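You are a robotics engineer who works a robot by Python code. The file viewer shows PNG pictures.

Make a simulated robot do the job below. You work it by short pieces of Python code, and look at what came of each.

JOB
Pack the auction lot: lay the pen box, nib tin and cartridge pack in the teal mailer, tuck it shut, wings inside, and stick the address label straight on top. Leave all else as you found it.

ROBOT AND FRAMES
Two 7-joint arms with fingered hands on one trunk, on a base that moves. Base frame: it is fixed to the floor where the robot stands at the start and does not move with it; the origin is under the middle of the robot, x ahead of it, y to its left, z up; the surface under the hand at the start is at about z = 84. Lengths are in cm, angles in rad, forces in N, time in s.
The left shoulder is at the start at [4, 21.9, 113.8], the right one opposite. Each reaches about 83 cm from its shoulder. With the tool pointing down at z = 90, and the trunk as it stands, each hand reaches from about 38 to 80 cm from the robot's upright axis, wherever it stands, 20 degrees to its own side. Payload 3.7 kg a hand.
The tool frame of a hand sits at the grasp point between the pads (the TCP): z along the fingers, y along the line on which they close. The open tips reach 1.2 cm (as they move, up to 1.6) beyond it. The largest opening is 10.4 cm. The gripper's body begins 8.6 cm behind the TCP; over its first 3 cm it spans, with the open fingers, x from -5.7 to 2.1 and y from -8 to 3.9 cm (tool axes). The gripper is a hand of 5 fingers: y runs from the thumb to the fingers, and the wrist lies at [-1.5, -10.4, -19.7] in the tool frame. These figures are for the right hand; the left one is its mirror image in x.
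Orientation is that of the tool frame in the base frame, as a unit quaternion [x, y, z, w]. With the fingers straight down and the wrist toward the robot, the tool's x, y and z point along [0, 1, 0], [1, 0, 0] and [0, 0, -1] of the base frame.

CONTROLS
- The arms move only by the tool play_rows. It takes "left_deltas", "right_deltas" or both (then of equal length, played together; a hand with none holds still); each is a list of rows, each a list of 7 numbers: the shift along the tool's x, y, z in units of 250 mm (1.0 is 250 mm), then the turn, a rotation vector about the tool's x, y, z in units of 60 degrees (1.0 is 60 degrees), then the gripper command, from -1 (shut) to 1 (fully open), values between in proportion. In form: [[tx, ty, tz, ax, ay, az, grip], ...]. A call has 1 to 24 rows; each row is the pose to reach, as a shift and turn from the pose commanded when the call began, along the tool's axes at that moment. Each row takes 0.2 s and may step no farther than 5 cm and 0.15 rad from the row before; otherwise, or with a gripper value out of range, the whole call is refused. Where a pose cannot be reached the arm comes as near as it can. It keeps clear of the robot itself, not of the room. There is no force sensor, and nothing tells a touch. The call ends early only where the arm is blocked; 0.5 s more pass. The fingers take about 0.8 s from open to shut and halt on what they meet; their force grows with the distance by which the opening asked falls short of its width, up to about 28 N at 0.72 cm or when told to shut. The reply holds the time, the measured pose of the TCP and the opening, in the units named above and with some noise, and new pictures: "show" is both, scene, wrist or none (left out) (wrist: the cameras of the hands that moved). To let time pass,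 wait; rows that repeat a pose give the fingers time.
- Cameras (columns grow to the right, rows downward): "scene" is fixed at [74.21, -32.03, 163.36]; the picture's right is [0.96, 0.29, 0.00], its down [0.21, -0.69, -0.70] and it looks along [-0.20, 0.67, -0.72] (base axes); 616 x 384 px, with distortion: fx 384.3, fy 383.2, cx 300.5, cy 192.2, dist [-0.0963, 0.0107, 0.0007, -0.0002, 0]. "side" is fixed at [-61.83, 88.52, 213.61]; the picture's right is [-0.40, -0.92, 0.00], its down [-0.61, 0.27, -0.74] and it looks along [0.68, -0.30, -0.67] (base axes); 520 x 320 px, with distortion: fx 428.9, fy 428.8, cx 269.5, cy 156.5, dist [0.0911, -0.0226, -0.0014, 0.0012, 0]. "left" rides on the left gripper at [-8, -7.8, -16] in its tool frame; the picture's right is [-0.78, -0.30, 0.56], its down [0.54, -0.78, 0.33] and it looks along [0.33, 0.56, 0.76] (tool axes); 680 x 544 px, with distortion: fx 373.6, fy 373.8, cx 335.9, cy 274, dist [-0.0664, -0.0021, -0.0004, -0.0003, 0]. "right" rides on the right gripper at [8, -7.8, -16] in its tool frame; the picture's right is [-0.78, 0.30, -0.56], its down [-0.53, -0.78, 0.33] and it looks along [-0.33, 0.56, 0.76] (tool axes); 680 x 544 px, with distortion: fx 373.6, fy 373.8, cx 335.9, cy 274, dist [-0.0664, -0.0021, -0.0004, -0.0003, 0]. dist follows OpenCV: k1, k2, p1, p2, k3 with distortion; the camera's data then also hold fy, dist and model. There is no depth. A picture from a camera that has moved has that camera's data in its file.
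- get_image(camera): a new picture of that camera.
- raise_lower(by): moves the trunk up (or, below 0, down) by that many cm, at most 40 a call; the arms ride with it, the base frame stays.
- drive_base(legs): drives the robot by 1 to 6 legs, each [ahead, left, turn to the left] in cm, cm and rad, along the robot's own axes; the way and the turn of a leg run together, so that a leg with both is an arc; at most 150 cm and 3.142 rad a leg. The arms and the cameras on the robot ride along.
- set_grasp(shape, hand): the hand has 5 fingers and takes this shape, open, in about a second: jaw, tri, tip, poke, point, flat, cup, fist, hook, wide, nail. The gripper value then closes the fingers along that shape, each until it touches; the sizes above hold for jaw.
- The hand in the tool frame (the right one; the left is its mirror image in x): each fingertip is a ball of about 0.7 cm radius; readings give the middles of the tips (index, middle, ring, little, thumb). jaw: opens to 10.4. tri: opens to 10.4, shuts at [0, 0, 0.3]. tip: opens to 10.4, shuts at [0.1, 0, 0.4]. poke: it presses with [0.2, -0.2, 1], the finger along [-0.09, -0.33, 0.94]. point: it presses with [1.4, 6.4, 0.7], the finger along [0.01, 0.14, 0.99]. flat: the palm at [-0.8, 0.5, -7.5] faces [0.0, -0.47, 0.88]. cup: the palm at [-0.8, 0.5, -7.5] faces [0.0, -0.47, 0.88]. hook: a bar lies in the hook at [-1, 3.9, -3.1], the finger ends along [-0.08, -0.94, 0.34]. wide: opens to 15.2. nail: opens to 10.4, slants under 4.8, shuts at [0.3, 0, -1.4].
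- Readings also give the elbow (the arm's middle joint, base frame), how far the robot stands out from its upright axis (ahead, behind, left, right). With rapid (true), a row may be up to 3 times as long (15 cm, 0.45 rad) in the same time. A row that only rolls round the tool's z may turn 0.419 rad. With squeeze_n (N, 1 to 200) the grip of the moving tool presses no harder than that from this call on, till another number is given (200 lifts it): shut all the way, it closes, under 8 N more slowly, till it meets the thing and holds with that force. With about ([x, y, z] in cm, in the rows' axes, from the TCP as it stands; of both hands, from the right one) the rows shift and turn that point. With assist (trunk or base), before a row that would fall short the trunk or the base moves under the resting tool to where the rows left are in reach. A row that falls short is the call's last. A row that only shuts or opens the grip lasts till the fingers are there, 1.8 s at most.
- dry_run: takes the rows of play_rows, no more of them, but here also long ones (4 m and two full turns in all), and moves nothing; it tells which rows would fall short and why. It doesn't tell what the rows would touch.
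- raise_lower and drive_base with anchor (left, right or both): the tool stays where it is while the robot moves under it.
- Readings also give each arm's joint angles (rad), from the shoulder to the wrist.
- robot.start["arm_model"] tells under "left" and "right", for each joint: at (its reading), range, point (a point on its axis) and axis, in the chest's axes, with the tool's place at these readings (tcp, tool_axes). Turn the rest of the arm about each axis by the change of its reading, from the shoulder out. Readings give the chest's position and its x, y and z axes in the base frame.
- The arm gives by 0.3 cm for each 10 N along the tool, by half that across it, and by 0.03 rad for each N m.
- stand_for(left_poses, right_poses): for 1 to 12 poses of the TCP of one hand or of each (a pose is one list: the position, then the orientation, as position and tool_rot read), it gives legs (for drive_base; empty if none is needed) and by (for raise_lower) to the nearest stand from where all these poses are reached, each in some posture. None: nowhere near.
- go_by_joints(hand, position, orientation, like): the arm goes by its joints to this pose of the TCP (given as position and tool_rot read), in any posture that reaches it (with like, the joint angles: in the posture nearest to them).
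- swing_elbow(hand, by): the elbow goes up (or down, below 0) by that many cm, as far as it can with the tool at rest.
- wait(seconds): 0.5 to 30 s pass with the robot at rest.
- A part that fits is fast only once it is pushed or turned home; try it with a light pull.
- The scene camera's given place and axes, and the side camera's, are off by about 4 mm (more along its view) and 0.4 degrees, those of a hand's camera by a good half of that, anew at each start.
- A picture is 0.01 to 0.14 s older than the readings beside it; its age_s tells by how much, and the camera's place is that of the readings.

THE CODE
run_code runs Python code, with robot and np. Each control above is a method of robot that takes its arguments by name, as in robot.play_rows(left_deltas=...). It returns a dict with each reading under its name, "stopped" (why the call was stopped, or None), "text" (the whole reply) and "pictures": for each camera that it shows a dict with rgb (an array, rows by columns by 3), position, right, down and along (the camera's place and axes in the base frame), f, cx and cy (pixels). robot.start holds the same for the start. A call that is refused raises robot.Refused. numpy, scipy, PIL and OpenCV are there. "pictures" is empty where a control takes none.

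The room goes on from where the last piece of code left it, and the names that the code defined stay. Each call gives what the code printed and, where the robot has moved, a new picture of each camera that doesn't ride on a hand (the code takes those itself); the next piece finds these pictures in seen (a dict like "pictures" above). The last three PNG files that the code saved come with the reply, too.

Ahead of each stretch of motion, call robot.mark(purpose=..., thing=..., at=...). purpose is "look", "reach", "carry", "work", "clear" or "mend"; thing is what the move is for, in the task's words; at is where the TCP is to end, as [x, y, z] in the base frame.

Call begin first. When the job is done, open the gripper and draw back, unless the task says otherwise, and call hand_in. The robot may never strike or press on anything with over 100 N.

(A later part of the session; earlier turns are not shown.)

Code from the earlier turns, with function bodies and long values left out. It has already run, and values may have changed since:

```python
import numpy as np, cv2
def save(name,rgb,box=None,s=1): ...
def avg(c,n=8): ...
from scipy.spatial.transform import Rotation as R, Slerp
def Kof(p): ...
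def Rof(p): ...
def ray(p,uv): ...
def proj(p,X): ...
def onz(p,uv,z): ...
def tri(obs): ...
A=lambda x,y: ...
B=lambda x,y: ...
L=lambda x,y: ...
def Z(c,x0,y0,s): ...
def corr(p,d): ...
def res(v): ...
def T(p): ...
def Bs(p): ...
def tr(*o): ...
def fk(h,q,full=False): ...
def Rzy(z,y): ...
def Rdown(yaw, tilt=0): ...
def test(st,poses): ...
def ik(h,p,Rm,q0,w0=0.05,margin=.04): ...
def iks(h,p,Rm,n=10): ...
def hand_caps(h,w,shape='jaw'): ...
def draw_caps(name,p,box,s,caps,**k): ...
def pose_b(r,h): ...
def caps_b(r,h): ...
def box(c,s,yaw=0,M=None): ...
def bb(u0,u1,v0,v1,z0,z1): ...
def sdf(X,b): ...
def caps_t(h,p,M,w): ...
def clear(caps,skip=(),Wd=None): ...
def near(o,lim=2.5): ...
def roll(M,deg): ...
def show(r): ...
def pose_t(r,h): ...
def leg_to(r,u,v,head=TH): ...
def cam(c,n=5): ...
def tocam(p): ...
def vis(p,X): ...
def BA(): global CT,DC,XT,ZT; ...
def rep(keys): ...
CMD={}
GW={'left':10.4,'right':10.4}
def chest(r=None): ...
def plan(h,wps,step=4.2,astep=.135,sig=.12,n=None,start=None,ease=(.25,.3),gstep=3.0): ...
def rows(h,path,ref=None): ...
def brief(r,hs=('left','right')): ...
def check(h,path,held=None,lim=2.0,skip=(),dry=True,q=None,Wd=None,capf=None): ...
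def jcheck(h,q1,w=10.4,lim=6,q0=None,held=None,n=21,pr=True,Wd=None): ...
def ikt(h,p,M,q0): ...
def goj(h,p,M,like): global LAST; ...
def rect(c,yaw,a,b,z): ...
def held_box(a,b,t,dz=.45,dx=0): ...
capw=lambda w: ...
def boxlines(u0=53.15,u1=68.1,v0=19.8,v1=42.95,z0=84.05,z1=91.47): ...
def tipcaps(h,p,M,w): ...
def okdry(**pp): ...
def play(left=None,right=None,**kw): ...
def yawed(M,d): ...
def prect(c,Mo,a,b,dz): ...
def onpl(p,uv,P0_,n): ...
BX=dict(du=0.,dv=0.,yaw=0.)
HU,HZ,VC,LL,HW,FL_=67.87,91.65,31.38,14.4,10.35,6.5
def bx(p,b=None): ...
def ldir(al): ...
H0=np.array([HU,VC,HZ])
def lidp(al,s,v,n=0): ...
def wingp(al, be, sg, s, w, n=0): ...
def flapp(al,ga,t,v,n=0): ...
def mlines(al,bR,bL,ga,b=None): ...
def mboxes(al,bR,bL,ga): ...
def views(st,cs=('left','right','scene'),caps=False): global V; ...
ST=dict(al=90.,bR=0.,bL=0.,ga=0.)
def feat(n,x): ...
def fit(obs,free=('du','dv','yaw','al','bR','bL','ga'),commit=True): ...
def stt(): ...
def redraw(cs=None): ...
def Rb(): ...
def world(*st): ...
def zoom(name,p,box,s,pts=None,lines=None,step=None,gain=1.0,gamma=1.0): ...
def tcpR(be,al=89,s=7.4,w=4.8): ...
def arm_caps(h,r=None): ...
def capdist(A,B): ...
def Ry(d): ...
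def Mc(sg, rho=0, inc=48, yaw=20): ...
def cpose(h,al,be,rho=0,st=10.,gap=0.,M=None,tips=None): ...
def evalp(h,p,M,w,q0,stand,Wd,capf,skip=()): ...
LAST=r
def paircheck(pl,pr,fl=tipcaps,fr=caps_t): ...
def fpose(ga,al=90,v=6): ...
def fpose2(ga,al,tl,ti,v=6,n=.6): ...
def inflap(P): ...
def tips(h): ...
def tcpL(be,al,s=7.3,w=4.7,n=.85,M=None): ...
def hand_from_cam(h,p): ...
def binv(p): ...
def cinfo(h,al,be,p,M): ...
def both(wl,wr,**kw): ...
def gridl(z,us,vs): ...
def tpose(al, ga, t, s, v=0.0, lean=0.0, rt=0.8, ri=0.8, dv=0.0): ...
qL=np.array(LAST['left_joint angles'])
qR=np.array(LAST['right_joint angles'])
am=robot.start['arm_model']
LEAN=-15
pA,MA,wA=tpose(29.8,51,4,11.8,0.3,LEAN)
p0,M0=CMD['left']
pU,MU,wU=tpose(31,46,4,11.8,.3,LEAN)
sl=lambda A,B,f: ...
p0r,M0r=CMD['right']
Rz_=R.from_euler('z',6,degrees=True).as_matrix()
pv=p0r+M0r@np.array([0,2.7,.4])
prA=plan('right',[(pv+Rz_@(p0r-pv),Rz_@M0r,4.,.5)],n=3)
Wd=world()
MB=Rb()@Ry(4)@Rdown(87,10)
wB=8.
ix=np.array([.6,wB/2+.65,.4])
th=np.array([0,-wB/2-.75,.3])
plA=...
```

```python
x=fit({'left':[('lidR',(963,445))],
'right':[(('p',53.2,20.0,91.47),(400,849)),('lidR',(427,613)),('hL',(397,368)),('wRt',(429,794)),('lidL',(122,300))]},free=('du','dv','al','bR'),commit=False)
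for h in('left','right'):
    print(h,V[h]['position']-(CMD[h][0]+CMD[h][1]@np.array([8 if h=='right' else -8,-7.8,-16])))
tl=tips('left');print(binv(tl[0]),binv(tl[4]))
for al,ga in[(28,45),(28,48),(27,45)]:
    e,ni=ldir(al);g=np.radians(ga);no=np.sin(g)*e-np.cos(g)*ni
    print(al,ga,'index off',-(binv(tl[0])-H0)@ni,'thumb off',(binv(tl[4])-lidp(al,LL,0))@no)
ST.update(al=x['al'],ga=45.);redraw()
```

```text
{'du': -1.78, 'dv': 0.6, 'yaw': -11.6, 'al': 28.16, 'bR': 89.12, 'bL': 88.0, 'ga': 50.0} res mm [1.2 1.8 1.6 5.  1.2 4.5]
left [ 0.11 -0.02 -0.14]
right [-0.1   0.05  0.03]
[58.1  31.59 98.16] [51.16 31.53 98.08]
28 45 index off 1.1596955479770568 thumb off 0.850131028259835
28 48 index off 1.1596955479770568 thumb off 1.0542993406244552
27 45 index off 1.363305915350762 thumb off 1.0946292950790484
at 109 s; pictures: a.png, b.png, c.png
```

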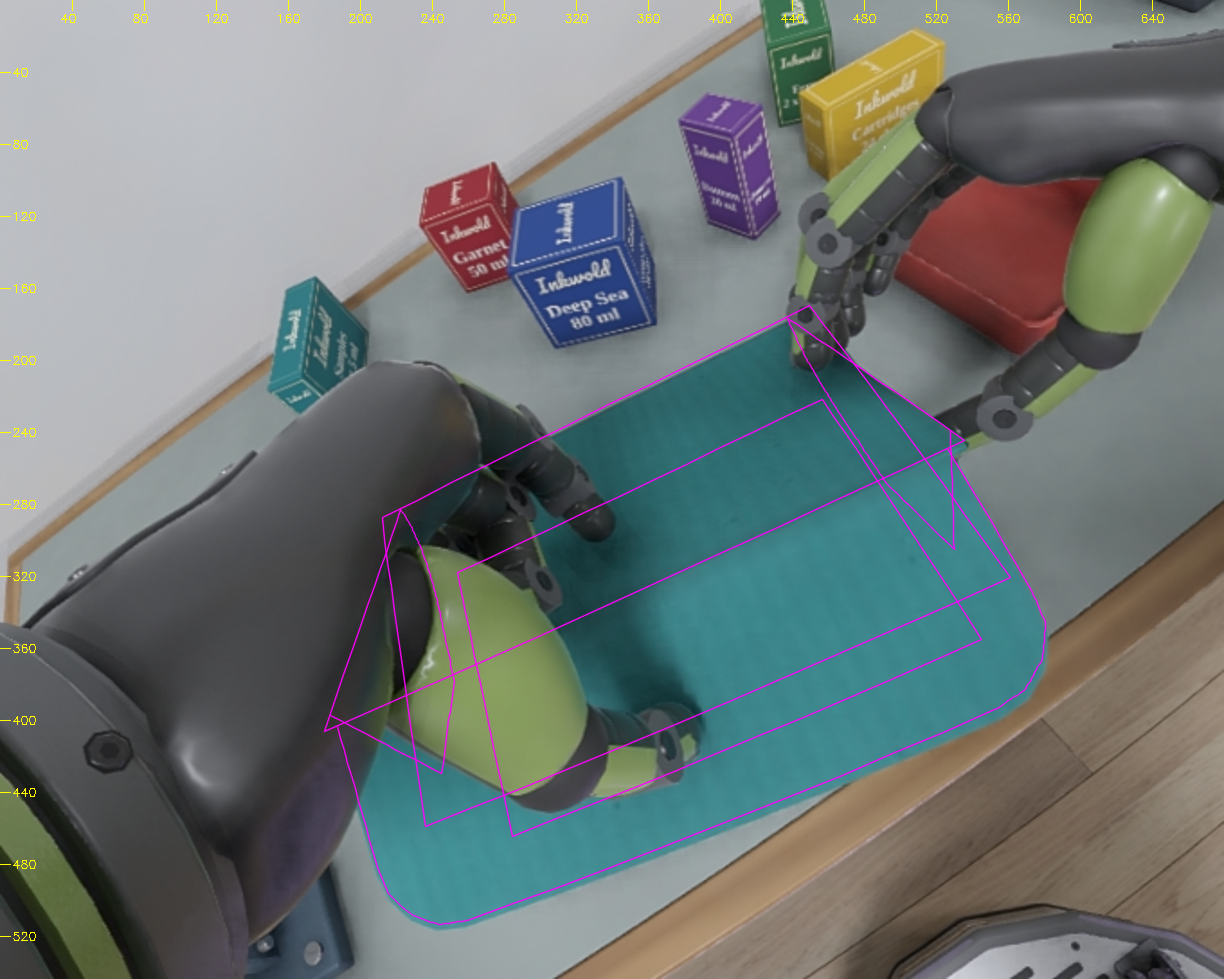

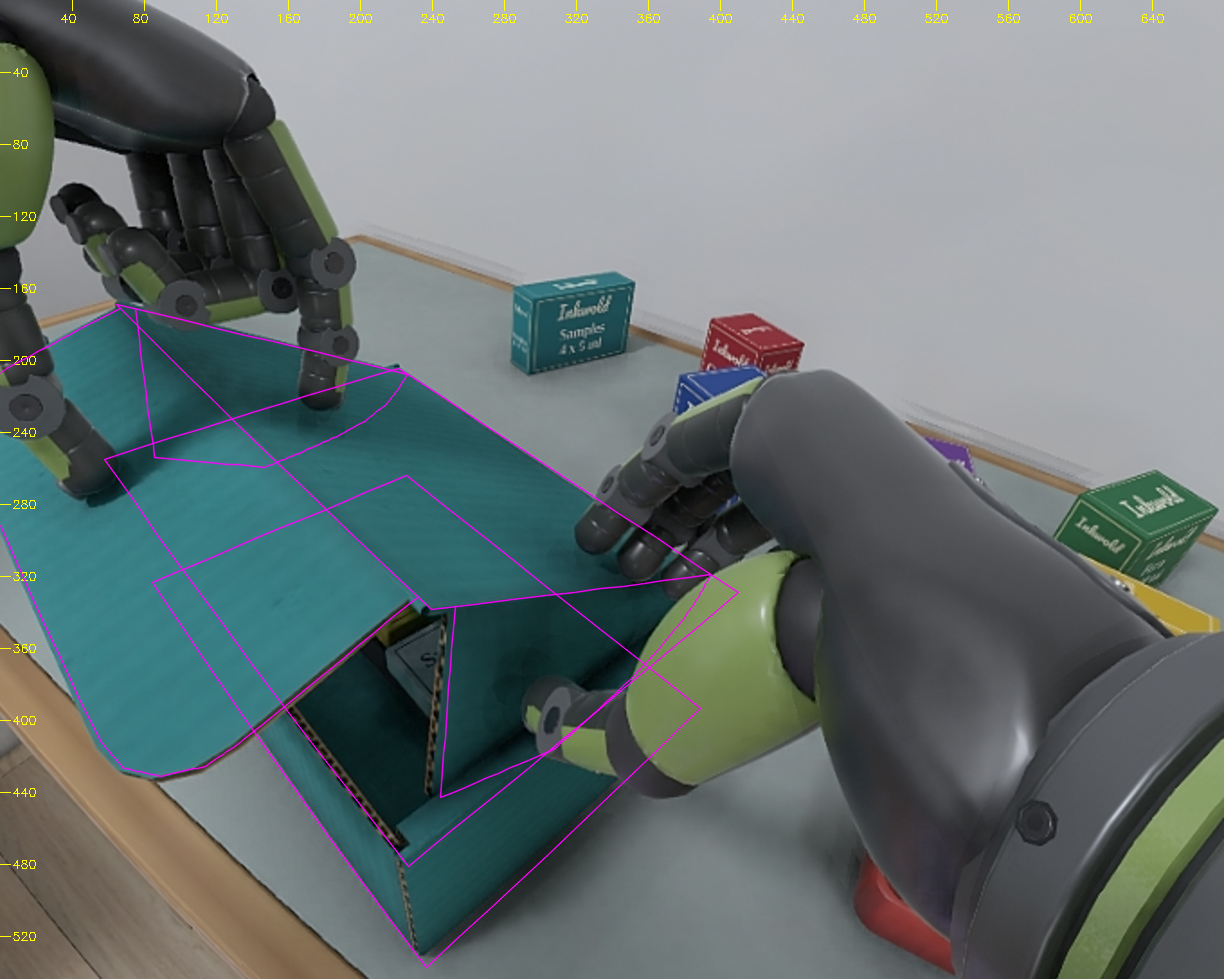

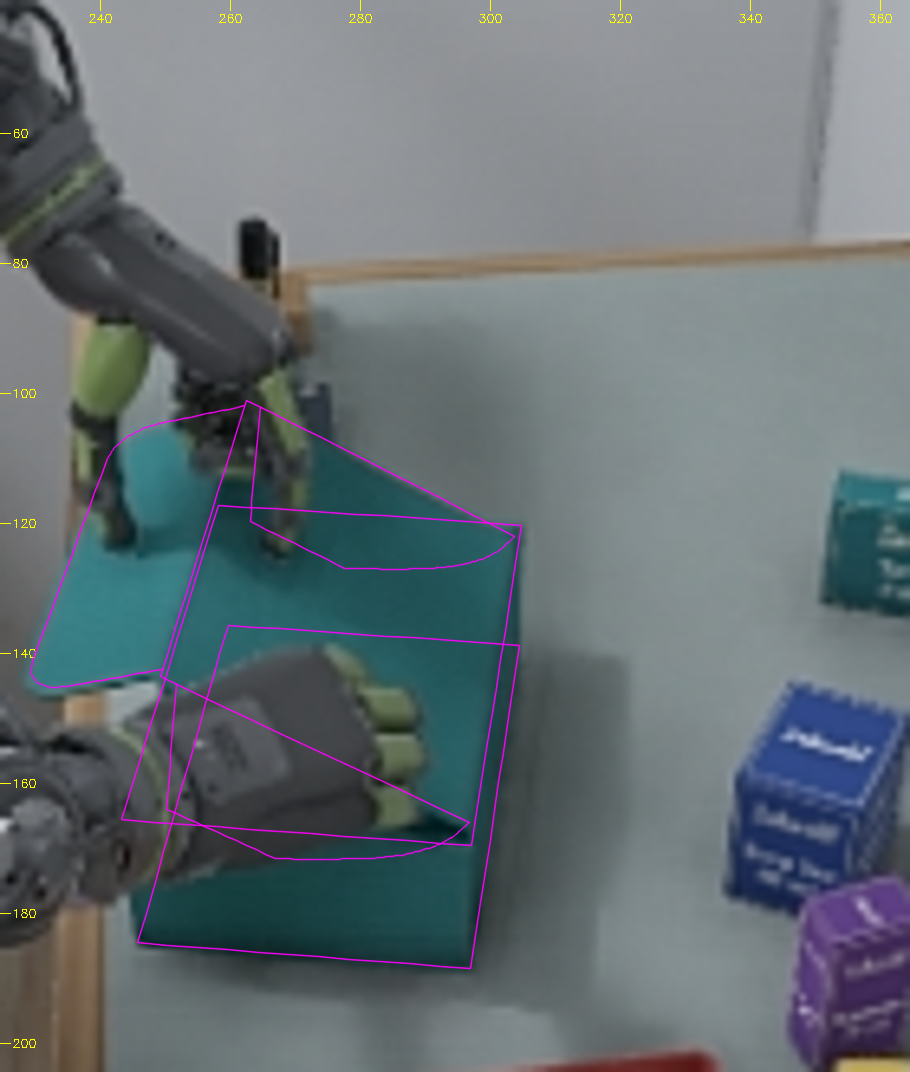

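```python
BX.update(du=-1.78,dv=.5);ST.update(al=30.,ga=47.)
MB=Rb()@Ry(4)@Rdown(87,5);o=Rb().T@MB@ix;print(o,Rb().T@MB@th)
pB=bx((68.1+.78-o[0],VC-.3,89.6))
p0r,M0r=CMD['right']
prB=plan('right',[(p0r+Rb()@[1.2,-.5,1.6],sl(M0r,MB,.06),4.4,.7),(p0r+Rb()@[6.5,3.,2.6],sl(M0r,MB,.55),6.5),(pB+Rb()@[1.2,-.8,4.8],sl(M0r,MB,.93),8.),(pB+Rb()@[.9,0,.6],MB,8.,.7),(pB,MB,wB,.3)],sig=.05)
Wd=world();check('right',prB,lim=3,Wd=Wd);paircheck([CMD['left']+(GW['left'],)],prB)
for p,M,w in prB: print(binv(p),round(w,1),near(clear(caps_t('right',p,M,w),(),Wd),1.5))
FOLD=[(30.5,58,4.,11.8),(31,72,4.,11.8),(31,86,4.,11.8),(31,101,4.,11.8)]
plC=plan('left',[tpose(*f,.2,LEAN)+(.55,) for f in FOLD],sig=.05)
check('left',plC,lim=3,Wd=world(31,88,88,101),capf=tipcaps,skip=('flap','lid'));paircheck(plC,prB[-1:])
for p,M,w in plC: print(binv(p),round(w,2))
```

```text
[-0.35  4.69  0.03] [-0.3  -4.7  -0.69]
right 12 rows; ik err 0.0 q end [ 1.22  0.28 -1.23  0.94  1.73 -1.07 -0.83] elbow [ 41.86   2.21 109.43] 
   near {'back': (-0.0, 'f0', 11), 'lid': (0.2, 'f0', 11), 'wingR': (0.4, 'f1', 0), 'wingR2': (0.4, 'f1', 0), 'sideR': (2.1, 'th', 0)}
   dry: every row is in reach
pair [8.9, 9.0, 8.8, 8.7, 8.9, 8.6, 8.5, 8.1, 8.1, 7.8, 7.3, 7.2]
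[60.74 20.38 95.59] 4.2 {'lid': (0.3, 'f1'), 'wingR': (0.4, 'f1'), 'wingR2': (0.4, 'f1')}
[62.09 20.54 96.62] 4.7 {'wingR': (0.9, 'th'), 'wingR2': (0.9, 'th'), 'lid': (1.3, 'th')}
[63.42 21.35 96.95] 5.2 {'wingR': (0.6, 'th'), 'wingR2': (0.6, 'th'), 'lid': (0.8, 'th')}
[64.74 22.22 97.2 ] 5.7 {'wingR': (0.6, 'th'), 'wingR2': (0.6, 'th'), 'lid': (0.7, 'th')}
[66.05 23.15 97.39] 6.2 {'lid': (1.1, 'th'), 'wingR': (1.2, 'th'), 'wingR2': (1.2, 'th')}
[67.31 24.68 96.99] 6.7 {'lid': (1.4, 'th')}
[68.52 26.8  96.03] 7.2 {'lid': (1.4, 'th')}
[69.67 28.93 94.96] 7.7 {'lid': (1.4, 'th')}
[70.26 30.39 93.16] 8.0 {'back': (1.0, 'th'), 'lid': (1.0, 'th')}
[70.02 30.94 90.8 ] 8.0 {'back': (0.8, 'th'), 'lid': (1.0, 'f0')}
[69.46 31.07 89.81] 8.0 {'back': (0.2, 'f0'), 'lid': (0.4, 'f0')}
[69.23 31.08 89.6 ] 8.0 {'back': (-0.0, 'f0'), 'lid': (0.2, 'f0')}
left 9 rows; ik err 0.0 q end [ 1.37  0.71 -1.82  2.28 -0.05 -1.16  1.85] elbow [ 36.92  72.02 113.93] 
   near {}
   dry: every row is in reach
pair [7.1, 7.2, 7.2, 7.3, 7.5, 7.6, 7.8, 7.9, 7.9]
[54.81 31.68 98.42] 5.32
[54.91 31.66 98.3 ] 5.21
[55.01 31.66 98.12] 5.08
[55.13 31.66 97.94] 4.94
[55.25 31.66 97.75] 4.78
[55.38 31.66 97.57] 4.61
[55.54 31.66 97.42] 4.41
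[55.65 31.66 97.31] 4.27
[55.69 31.66 97.28] 4.22
at 109 s; pictures: scene, side
```

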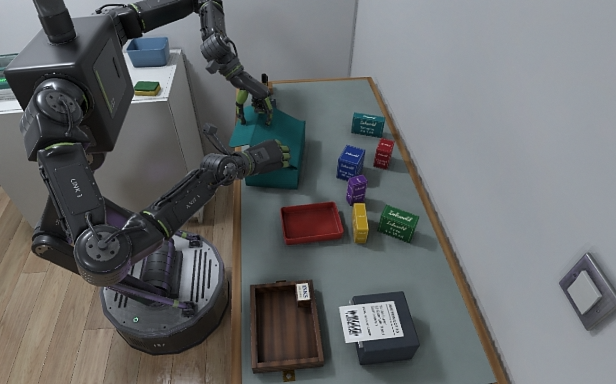

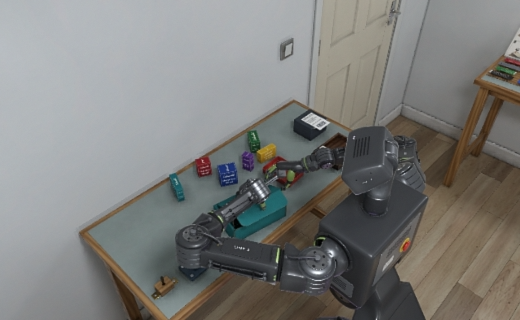

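```python
from scipy.optimize import brentq
def tposew(al,ga,t,w,v=.2,lean=LEAN,**k):
    s=brentq(lambda s:tpose(al,ga,t,s,v,lean,**k)[2]-w,6,13.5);p,M,_=tpose(al,ga,t,s,v,lean,**k);return p,M,w
prB=plan('right',[(p0r+Rb()@[1.1,-.7,2.0],sl(M0r,MB,.06),4.6,.7),(p0r+Rb()@[6.5,2.4,3.2],sl(M0r,MB,.55),6.5),(pB+Rb()@[1.2,-.8,4.8],sl(M0r,MB,.93),8.),(pB+Rb()@[.9,0,.6],MB,8.,.7),(pB,MB,wB,.3)],sig=.05)
prB=[(p,M,8. if w>7.6 else w) for p,M,w in prB]
print([near(clear(caps_t('right',p,M,w),(),Wd),1.) for p,M,w in prB])
wT=GW['left']
robot.mark(purpose='reach',thing='back wall of the teal mailer',at=Bs(pB).tolist())
r=play(right=prB)
wps=[tposew(al,ga,t,wT)+(.5,) for al,ga,t,s in FOLD]
plC=plan('left',wps,sig=.05);print(len(plC),[round(np.degrees(np.arcsin(M[2,1]))) for p,M,w in plC])
check('left',plC,lim=3,Wd=world(31,88,88,101),capf=tipcaps,skip=('flap','lid'),dry=False)
views(stt())
```

```text
[{'lid': (0.4, 'f1'), 'wingR': (0.5, 'f1'), 'wingR2': (0.5, 'f1')}, {}, {}, {}, {}, {}, {}, {}, {}, {'back': (0.8, 'th')}, {'back': (0.2, 'f0'), 'lid': (0.4, 'f0')}, {'back': (-0.0, 'f0'), 'lid': (0.2, 'f0')}]
t 111.9 stopped: None
right [67.23 29.91 89.56] err [ 0.01  0.06 -0.04] rot err [0.24 0.08 0.  ] w 7.95 elbow [ 41.85   1.92 110.32] q [1.253, 0.305, -1.306, 0.965, 1.799, -1.031, -0.833]
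   tips [[67.83, 34.61, 89.58], [69.47, 34.18, 89.51], [71.05, 33.86, 89.68], [72.55, 33.14, 91.0], [65.94, 25.29, 88.77]]
6 [2, 5, 9, 13, 15, 16]
left 6 rows; ik err 0.0 q end [ 1.52  0.66 -1.79  2.18  0.42 -1.07  1.74] elbow [ 38.57  71.11 117.44] 
   near {}
at 112 s; pictures: scene, side, a.png, b.png, c.png
```

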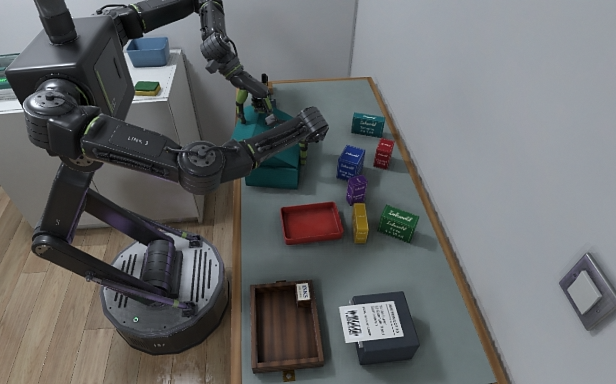

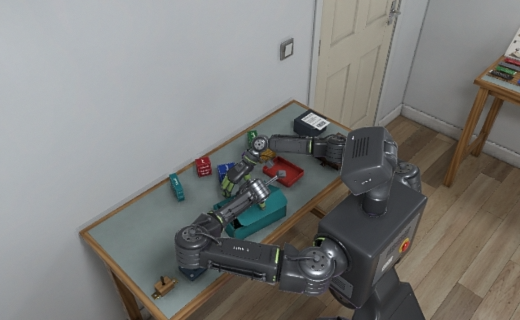

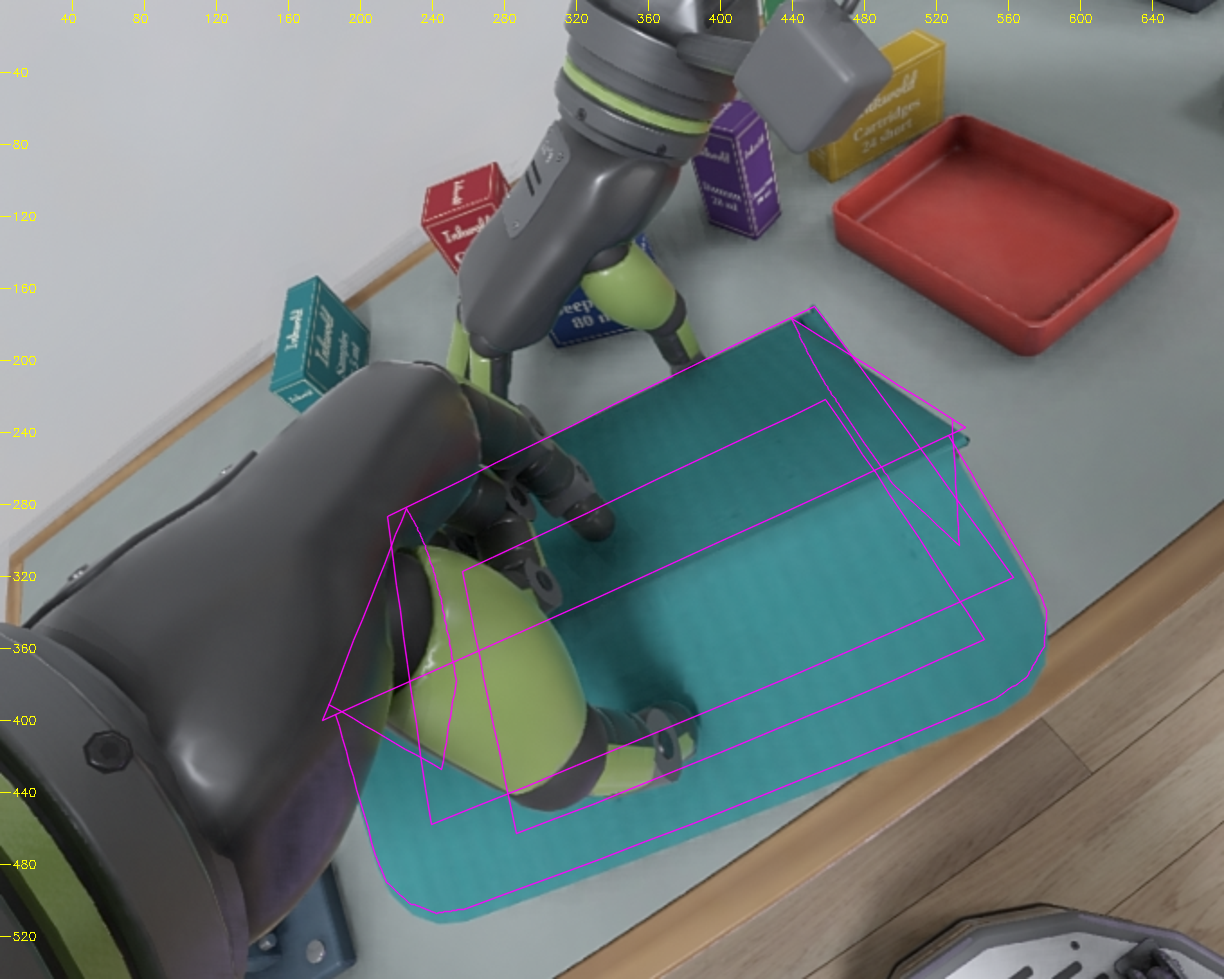

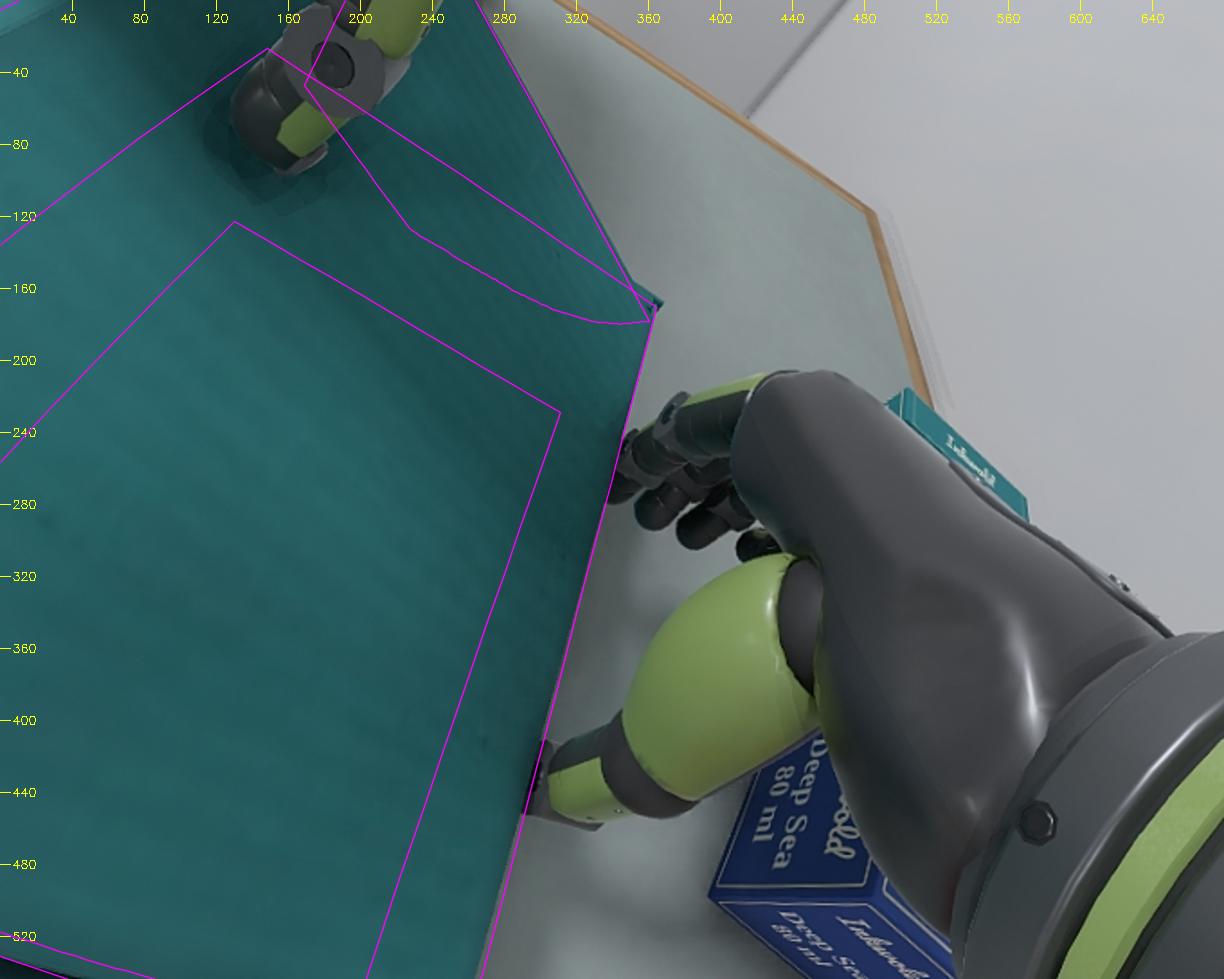

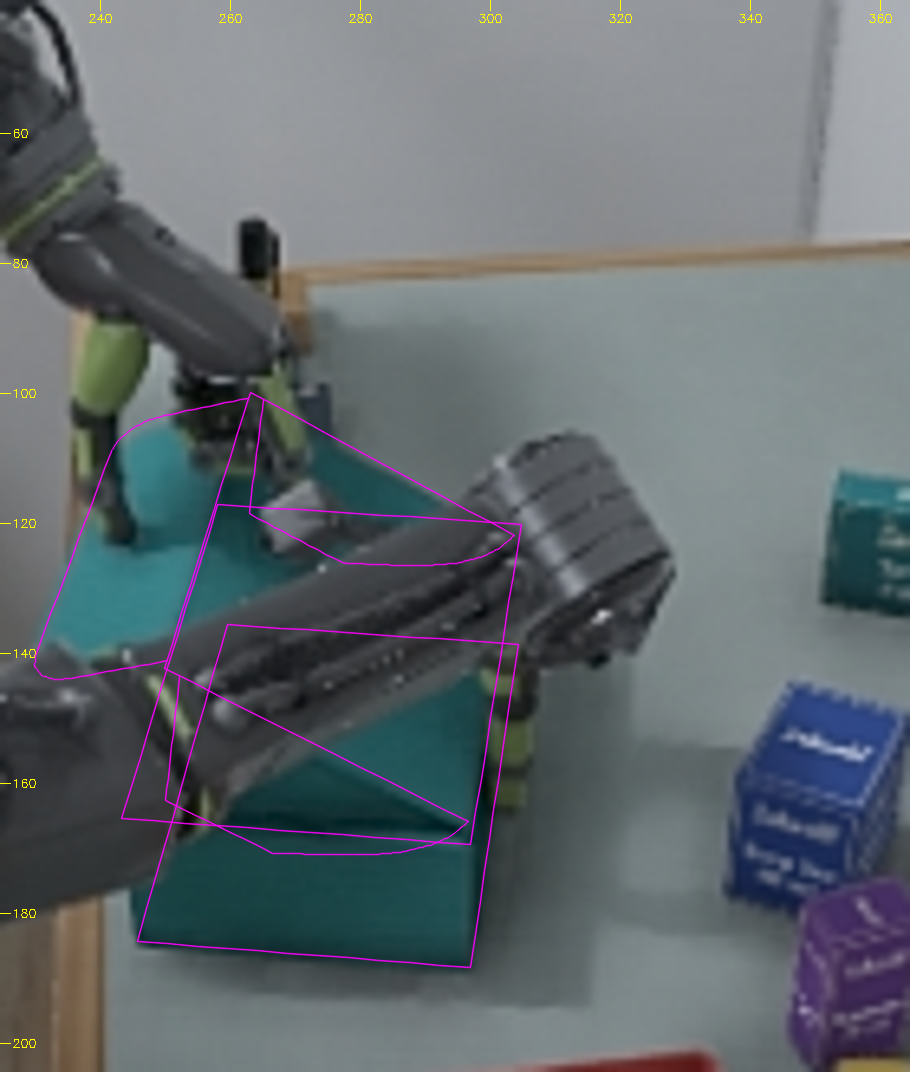

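```python
wps=[tposew(al,ga,t,wT)+(.33,) for al,ga,t,s in FOLD]
plC=plan('left',wps,sig=.05);print(len(plC))
robot.mark(purpose='work',thing='tuck flap of the teal mailer',at=Bs(plC[-1][0]).tolist())
r=play(left=plC)
ST.update(al=31.,ga=101.)
views(stt(),cs=('left','side','scene'))
tl=tips('left');print(binv(tl[0]),binv(tl[4]),flapp(31,101,4,.2,.8))
```

```text
8
t 113.9 stopped: None
left [54.7  33.16 96.74] err [-0.25  0.19 -0.06] rot err [ 0.13  0.36 -0.02] w 5.56 elbow [ 38.42  71.15 118.19] q [1.524, 0.654, -1.794, 2.189, 0.426, -1.075, 1.749]
   tips [[57.94, 32.39, 97.41], [53.6, 35.48, 100.82], [53.54, 37.31, 101.14], [53.69, 38.62, 101.45], [51.25, 33.81, 95.46]]
[59.63 31.7  97.41] [52.8  31.74 95.46] [53.41 31.58 95.58]
at 114 s; pictures: scene, side, a.png, b.png, c.png
```

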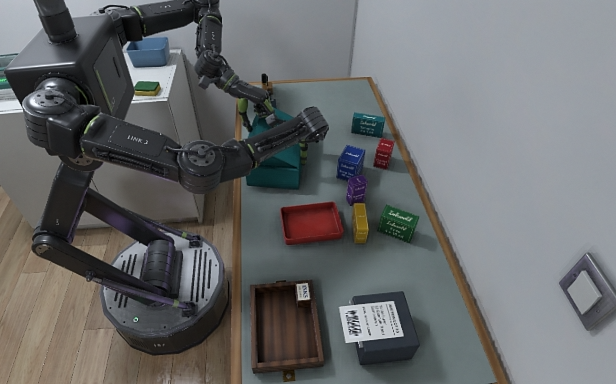

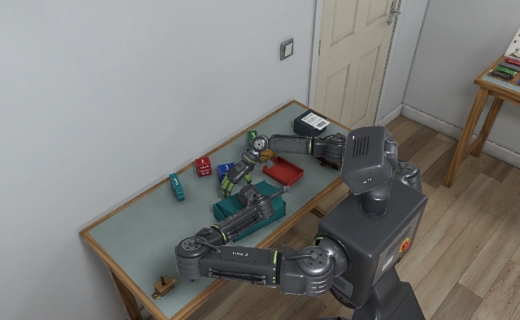

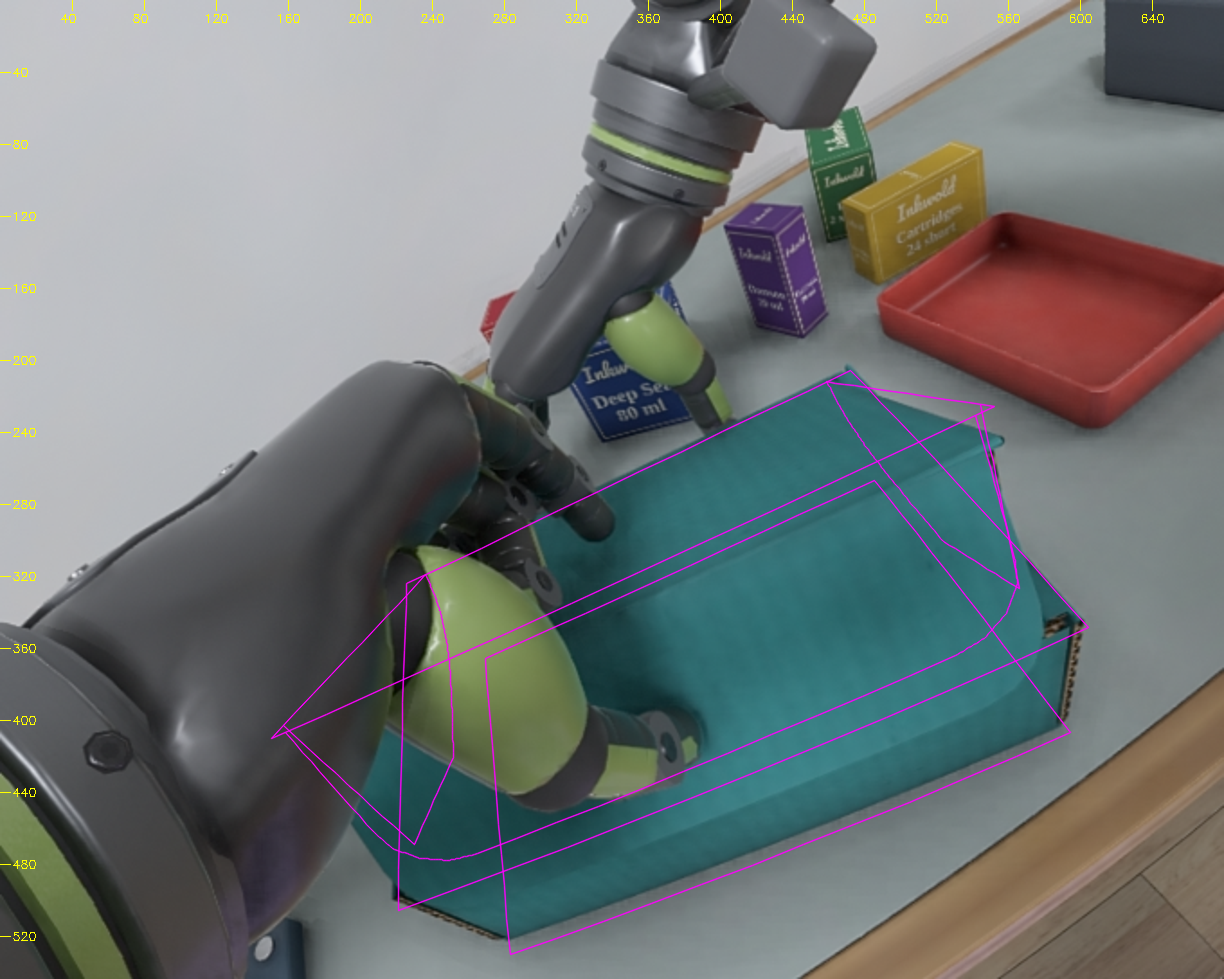

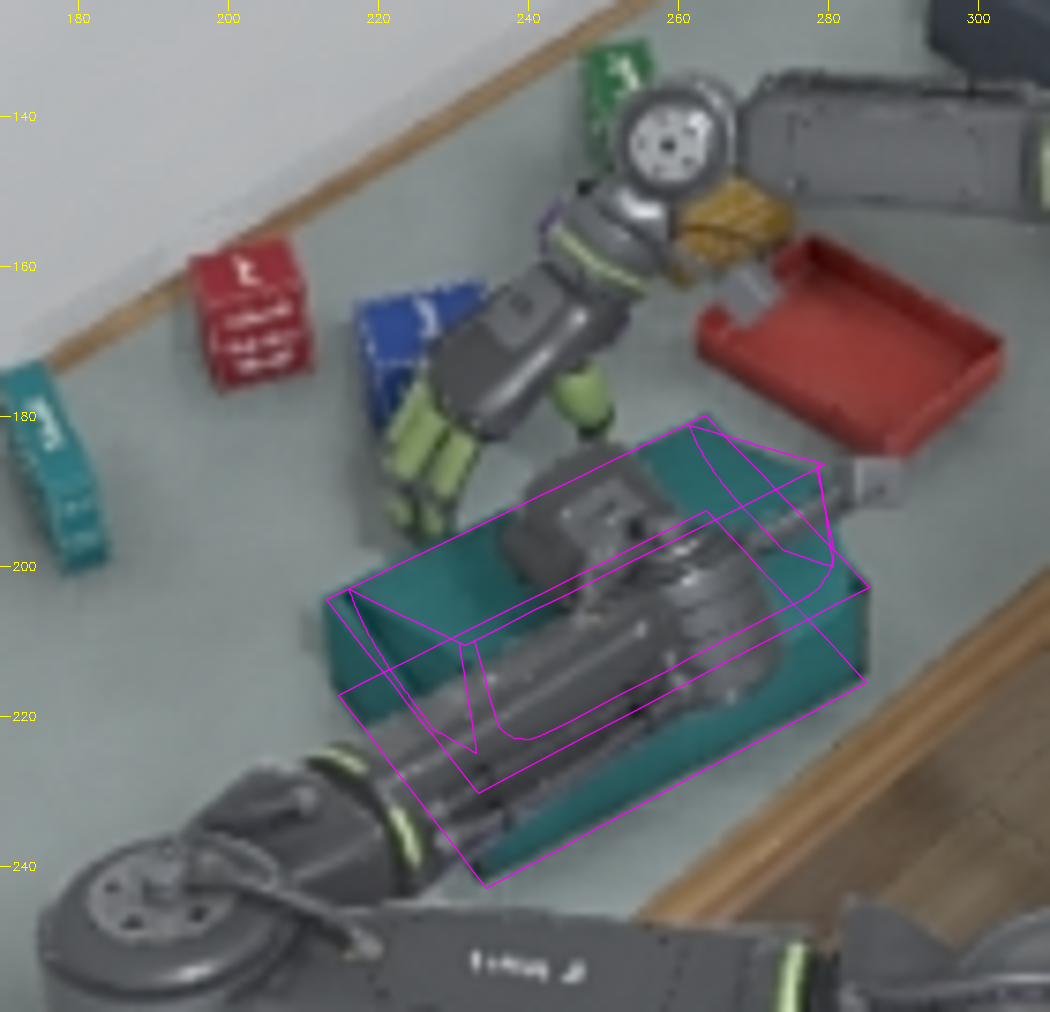

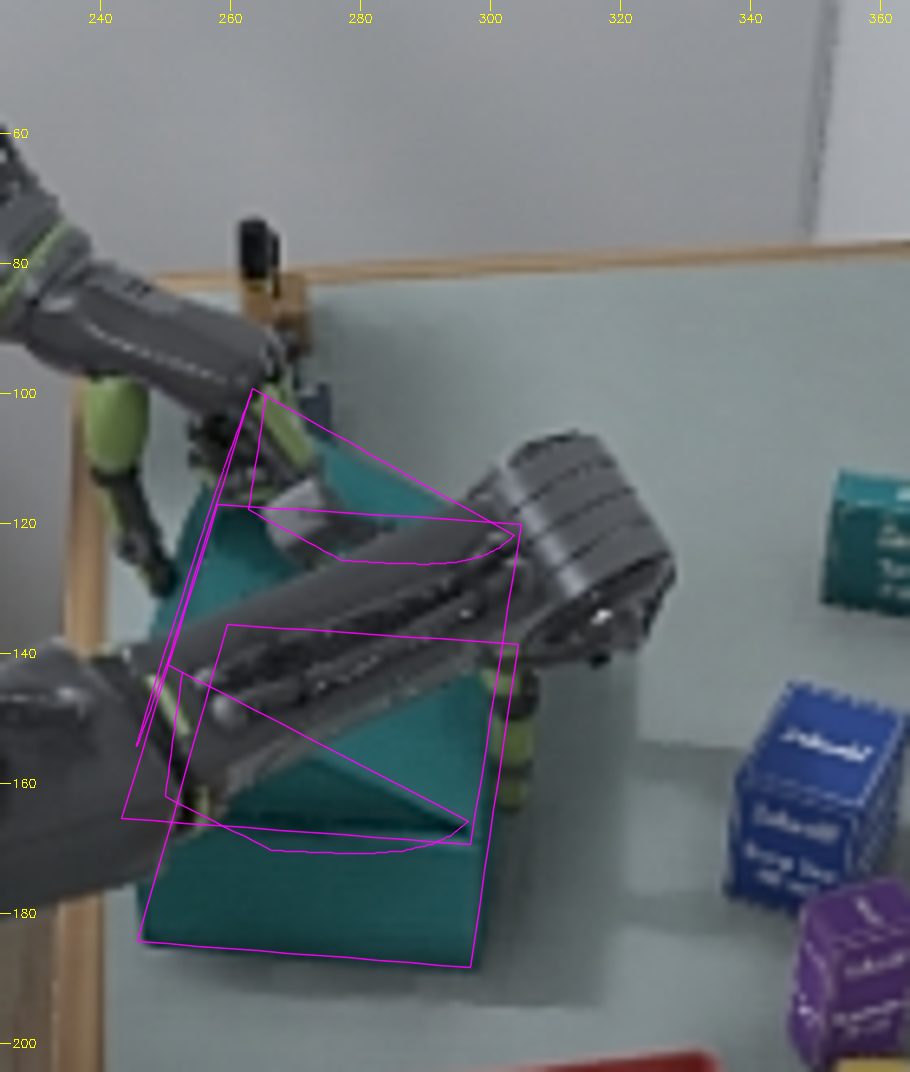

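```python
x=fit({'left':[('lidR',(1000,441)),(('p',53.2,20.0,91.47),(1079,620)),(('p',53.3,20.0,84.3),(1062,722)),(('p',53.3,42.8,84.3),(503,937)),(('p',53.3,42.8,91.3),(396,897)),('BR',(848,368))]},free=('du','dv','yaw','al'),commit=False)
pc=cam('left',8);VR=cam('right',4)
zoom('a.png',pc,(400,180,640,480),4,gamma=.7,step=20)
zoom('b.png',pc,(180,380,420,544),5,gamma=.7,step=20)
zoom('c.png',VR,(0,0,680,544),1.8,gamma=.7,step=40,lines=mlines(x['al'],88,88,85,x))
print(pose_t(LAST,'right')[0]-CMD['right'][0],tips('right'))
```

```text
{'du': -1.5, 'dv': 0.45, 'yaw': -11.86, 'al': 26.76, 'bR': 88.0, 'bL': 88.0, 'ga': 101.0} res mm [0.4 2.  2.  2.5 3.1 0.5]
[0.06 0.05 0.  ] [[67.88 34.6  89.62]
 [69.53 34.17 89.54]
 [71.11 33.84 89.71]
 [72.61 33.12 91.02]
 [66.19 25.23 88.91]]
at 114 s; pictures: a.png, b.png, c.png
```

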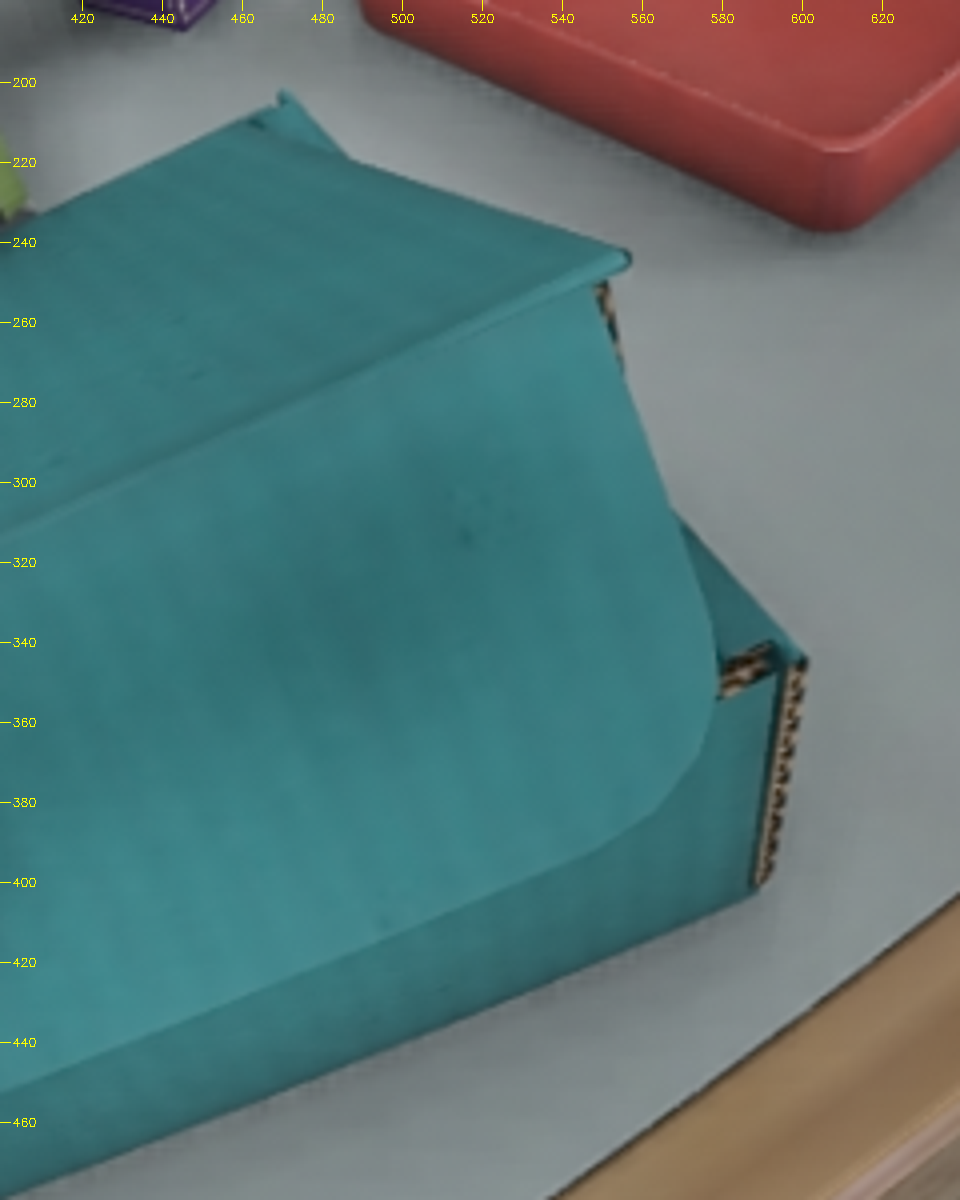

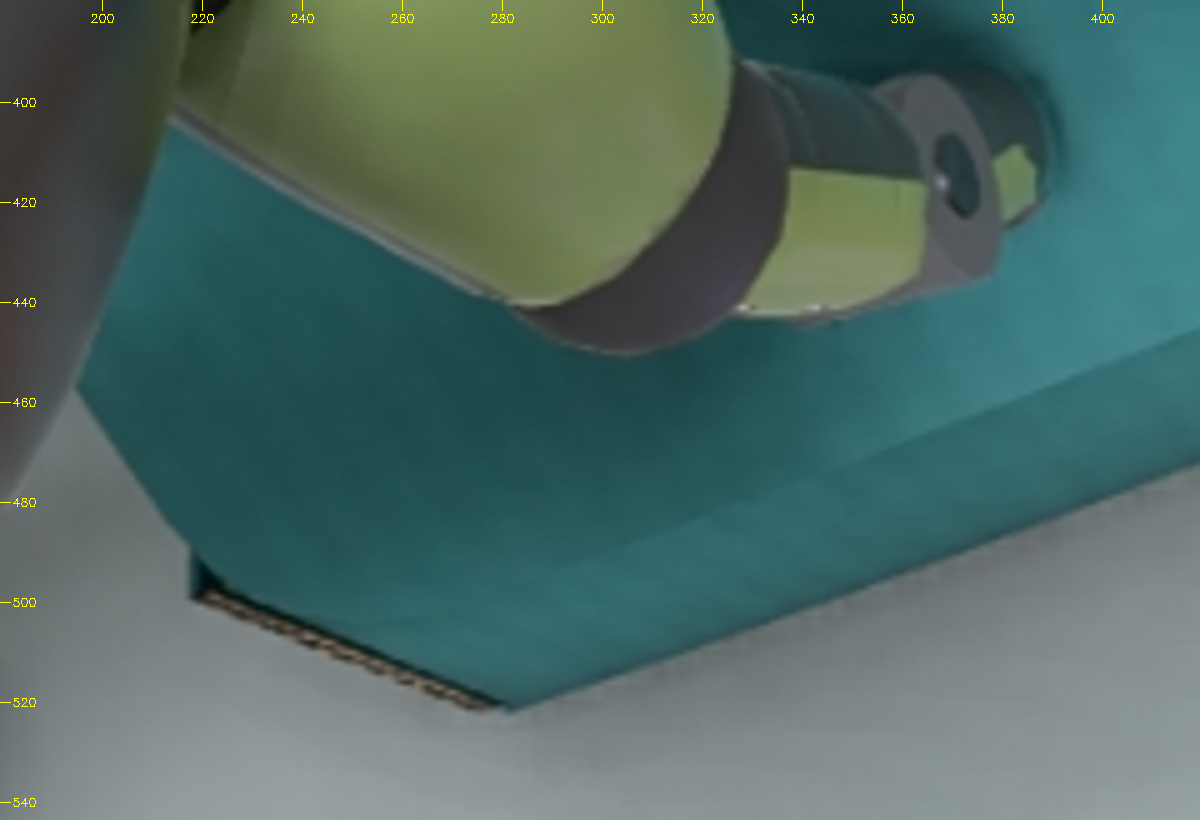

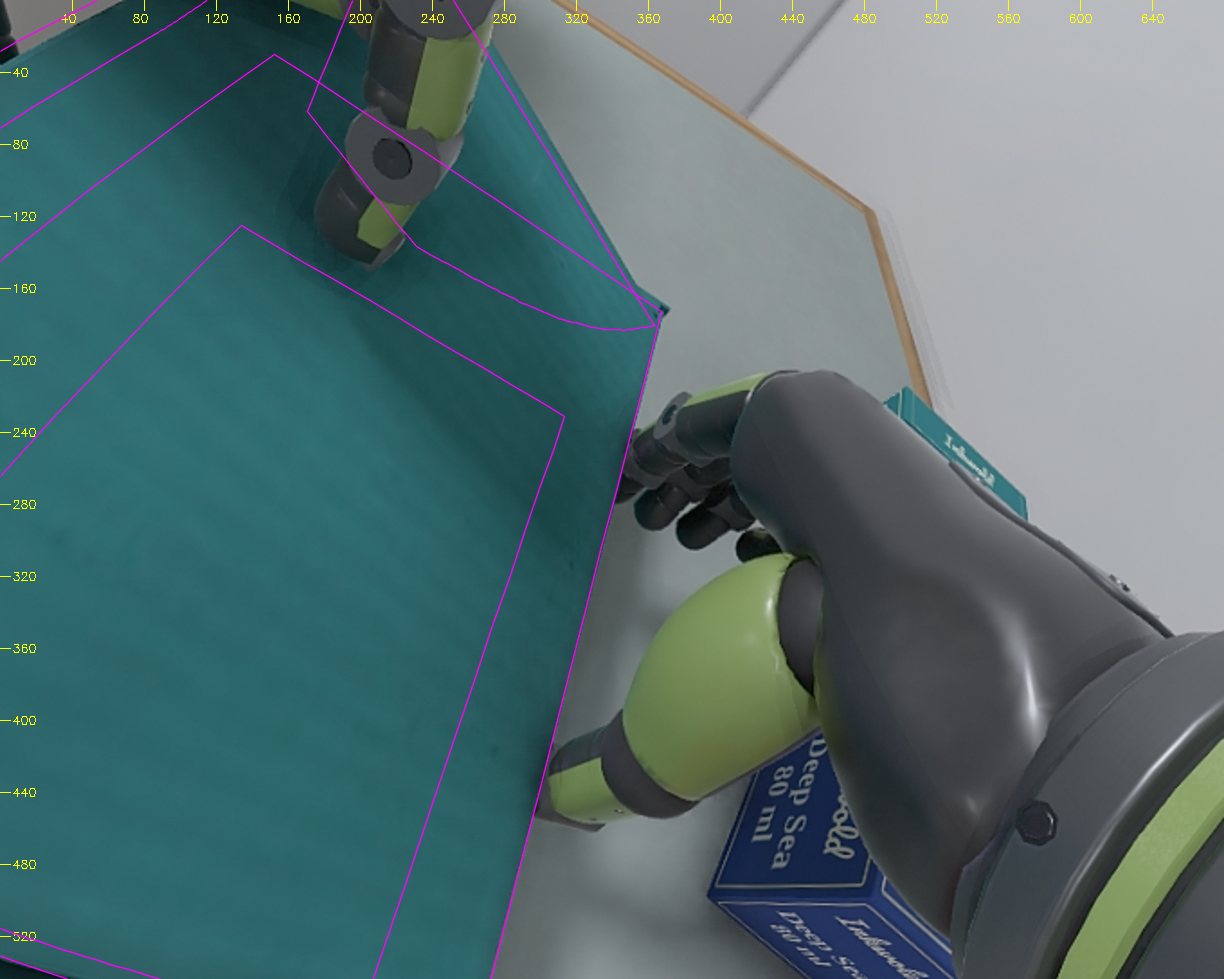

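```python
BX.update(du=-1.5,dv=.45,yaw=-11.86);ST['al']=27.
def edge_ga(p,al,pix):
    out=[]
    for q in pix:
        def f(ga):
            uv=proj(p,np.array([bx(flapp(al,ga,6.5,v,.15)) for v in np.linspace(9,-9,40)]));return np.interp(q[0],uv[:,0],uv[:,1])-q[1]
        out.append(brentq(f,50,125))
    return np.round(out,1)
for al in(26,27,28):
    g=edge_ga(pc,al,[(400,452),(547,393),(280,495),(360,467)]);ga=g.mean();print(al,g,'tip',flapp(al,ga,6.5,0))
    e,ni=ldir(al);gg=np.radians(ga);d=np.cos(gg)*e+np.sin(gg)*ni;no=np.sin(gg)*e-np.cos(gg)*ni
    tq=binv(tips('left')[4])-lidp(al,LL,0);print('  thumb t',tq@d,'off',tq@no,'index off',-(binv(tips('left')[0])-H0)@ni)
ST['ga']=float(edge_ga(pc,27,[(400,452),(547,393),(280,495),(360,467)]).mean())
zoom('a.png',pc,(140,160,640,544),2.4,gamma=.7,step=40,lines=mlines(*stt()))
p,M=pose_t(LAST,'left');print(((tips('left')-p)@M).round(2))
```

```text
26 [88.  87.  89.7 88.4] tip [51.9  31.38 92.21]
  thumb t 3.3385347288351914 off 0.9769905254207785 index off 1.4374429679842426
27 [86.3 85.3 88.  86.7] tip [51.75 31.38 92.58]
  thumb t 3.631585836919013 off 0.8014361267911768 index off 1.2595263646211878
28 [84.3 83.2 86.1 84.7] tip [51.58 31.38 92.99]
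  thumb t 3.918534416674301 off 0.584331937084906 index off 1.0812260973261636
[[-0.03  3.38  0.27]
 [ 0.86 -0.39 -4.73]
 [ 2.47 -0.72 -5.6 ]
 [ 3.66 -0.75 -6.25]
 [ 0.02 -3.73  0.29]]
at 114 s; pictures: a.png
```

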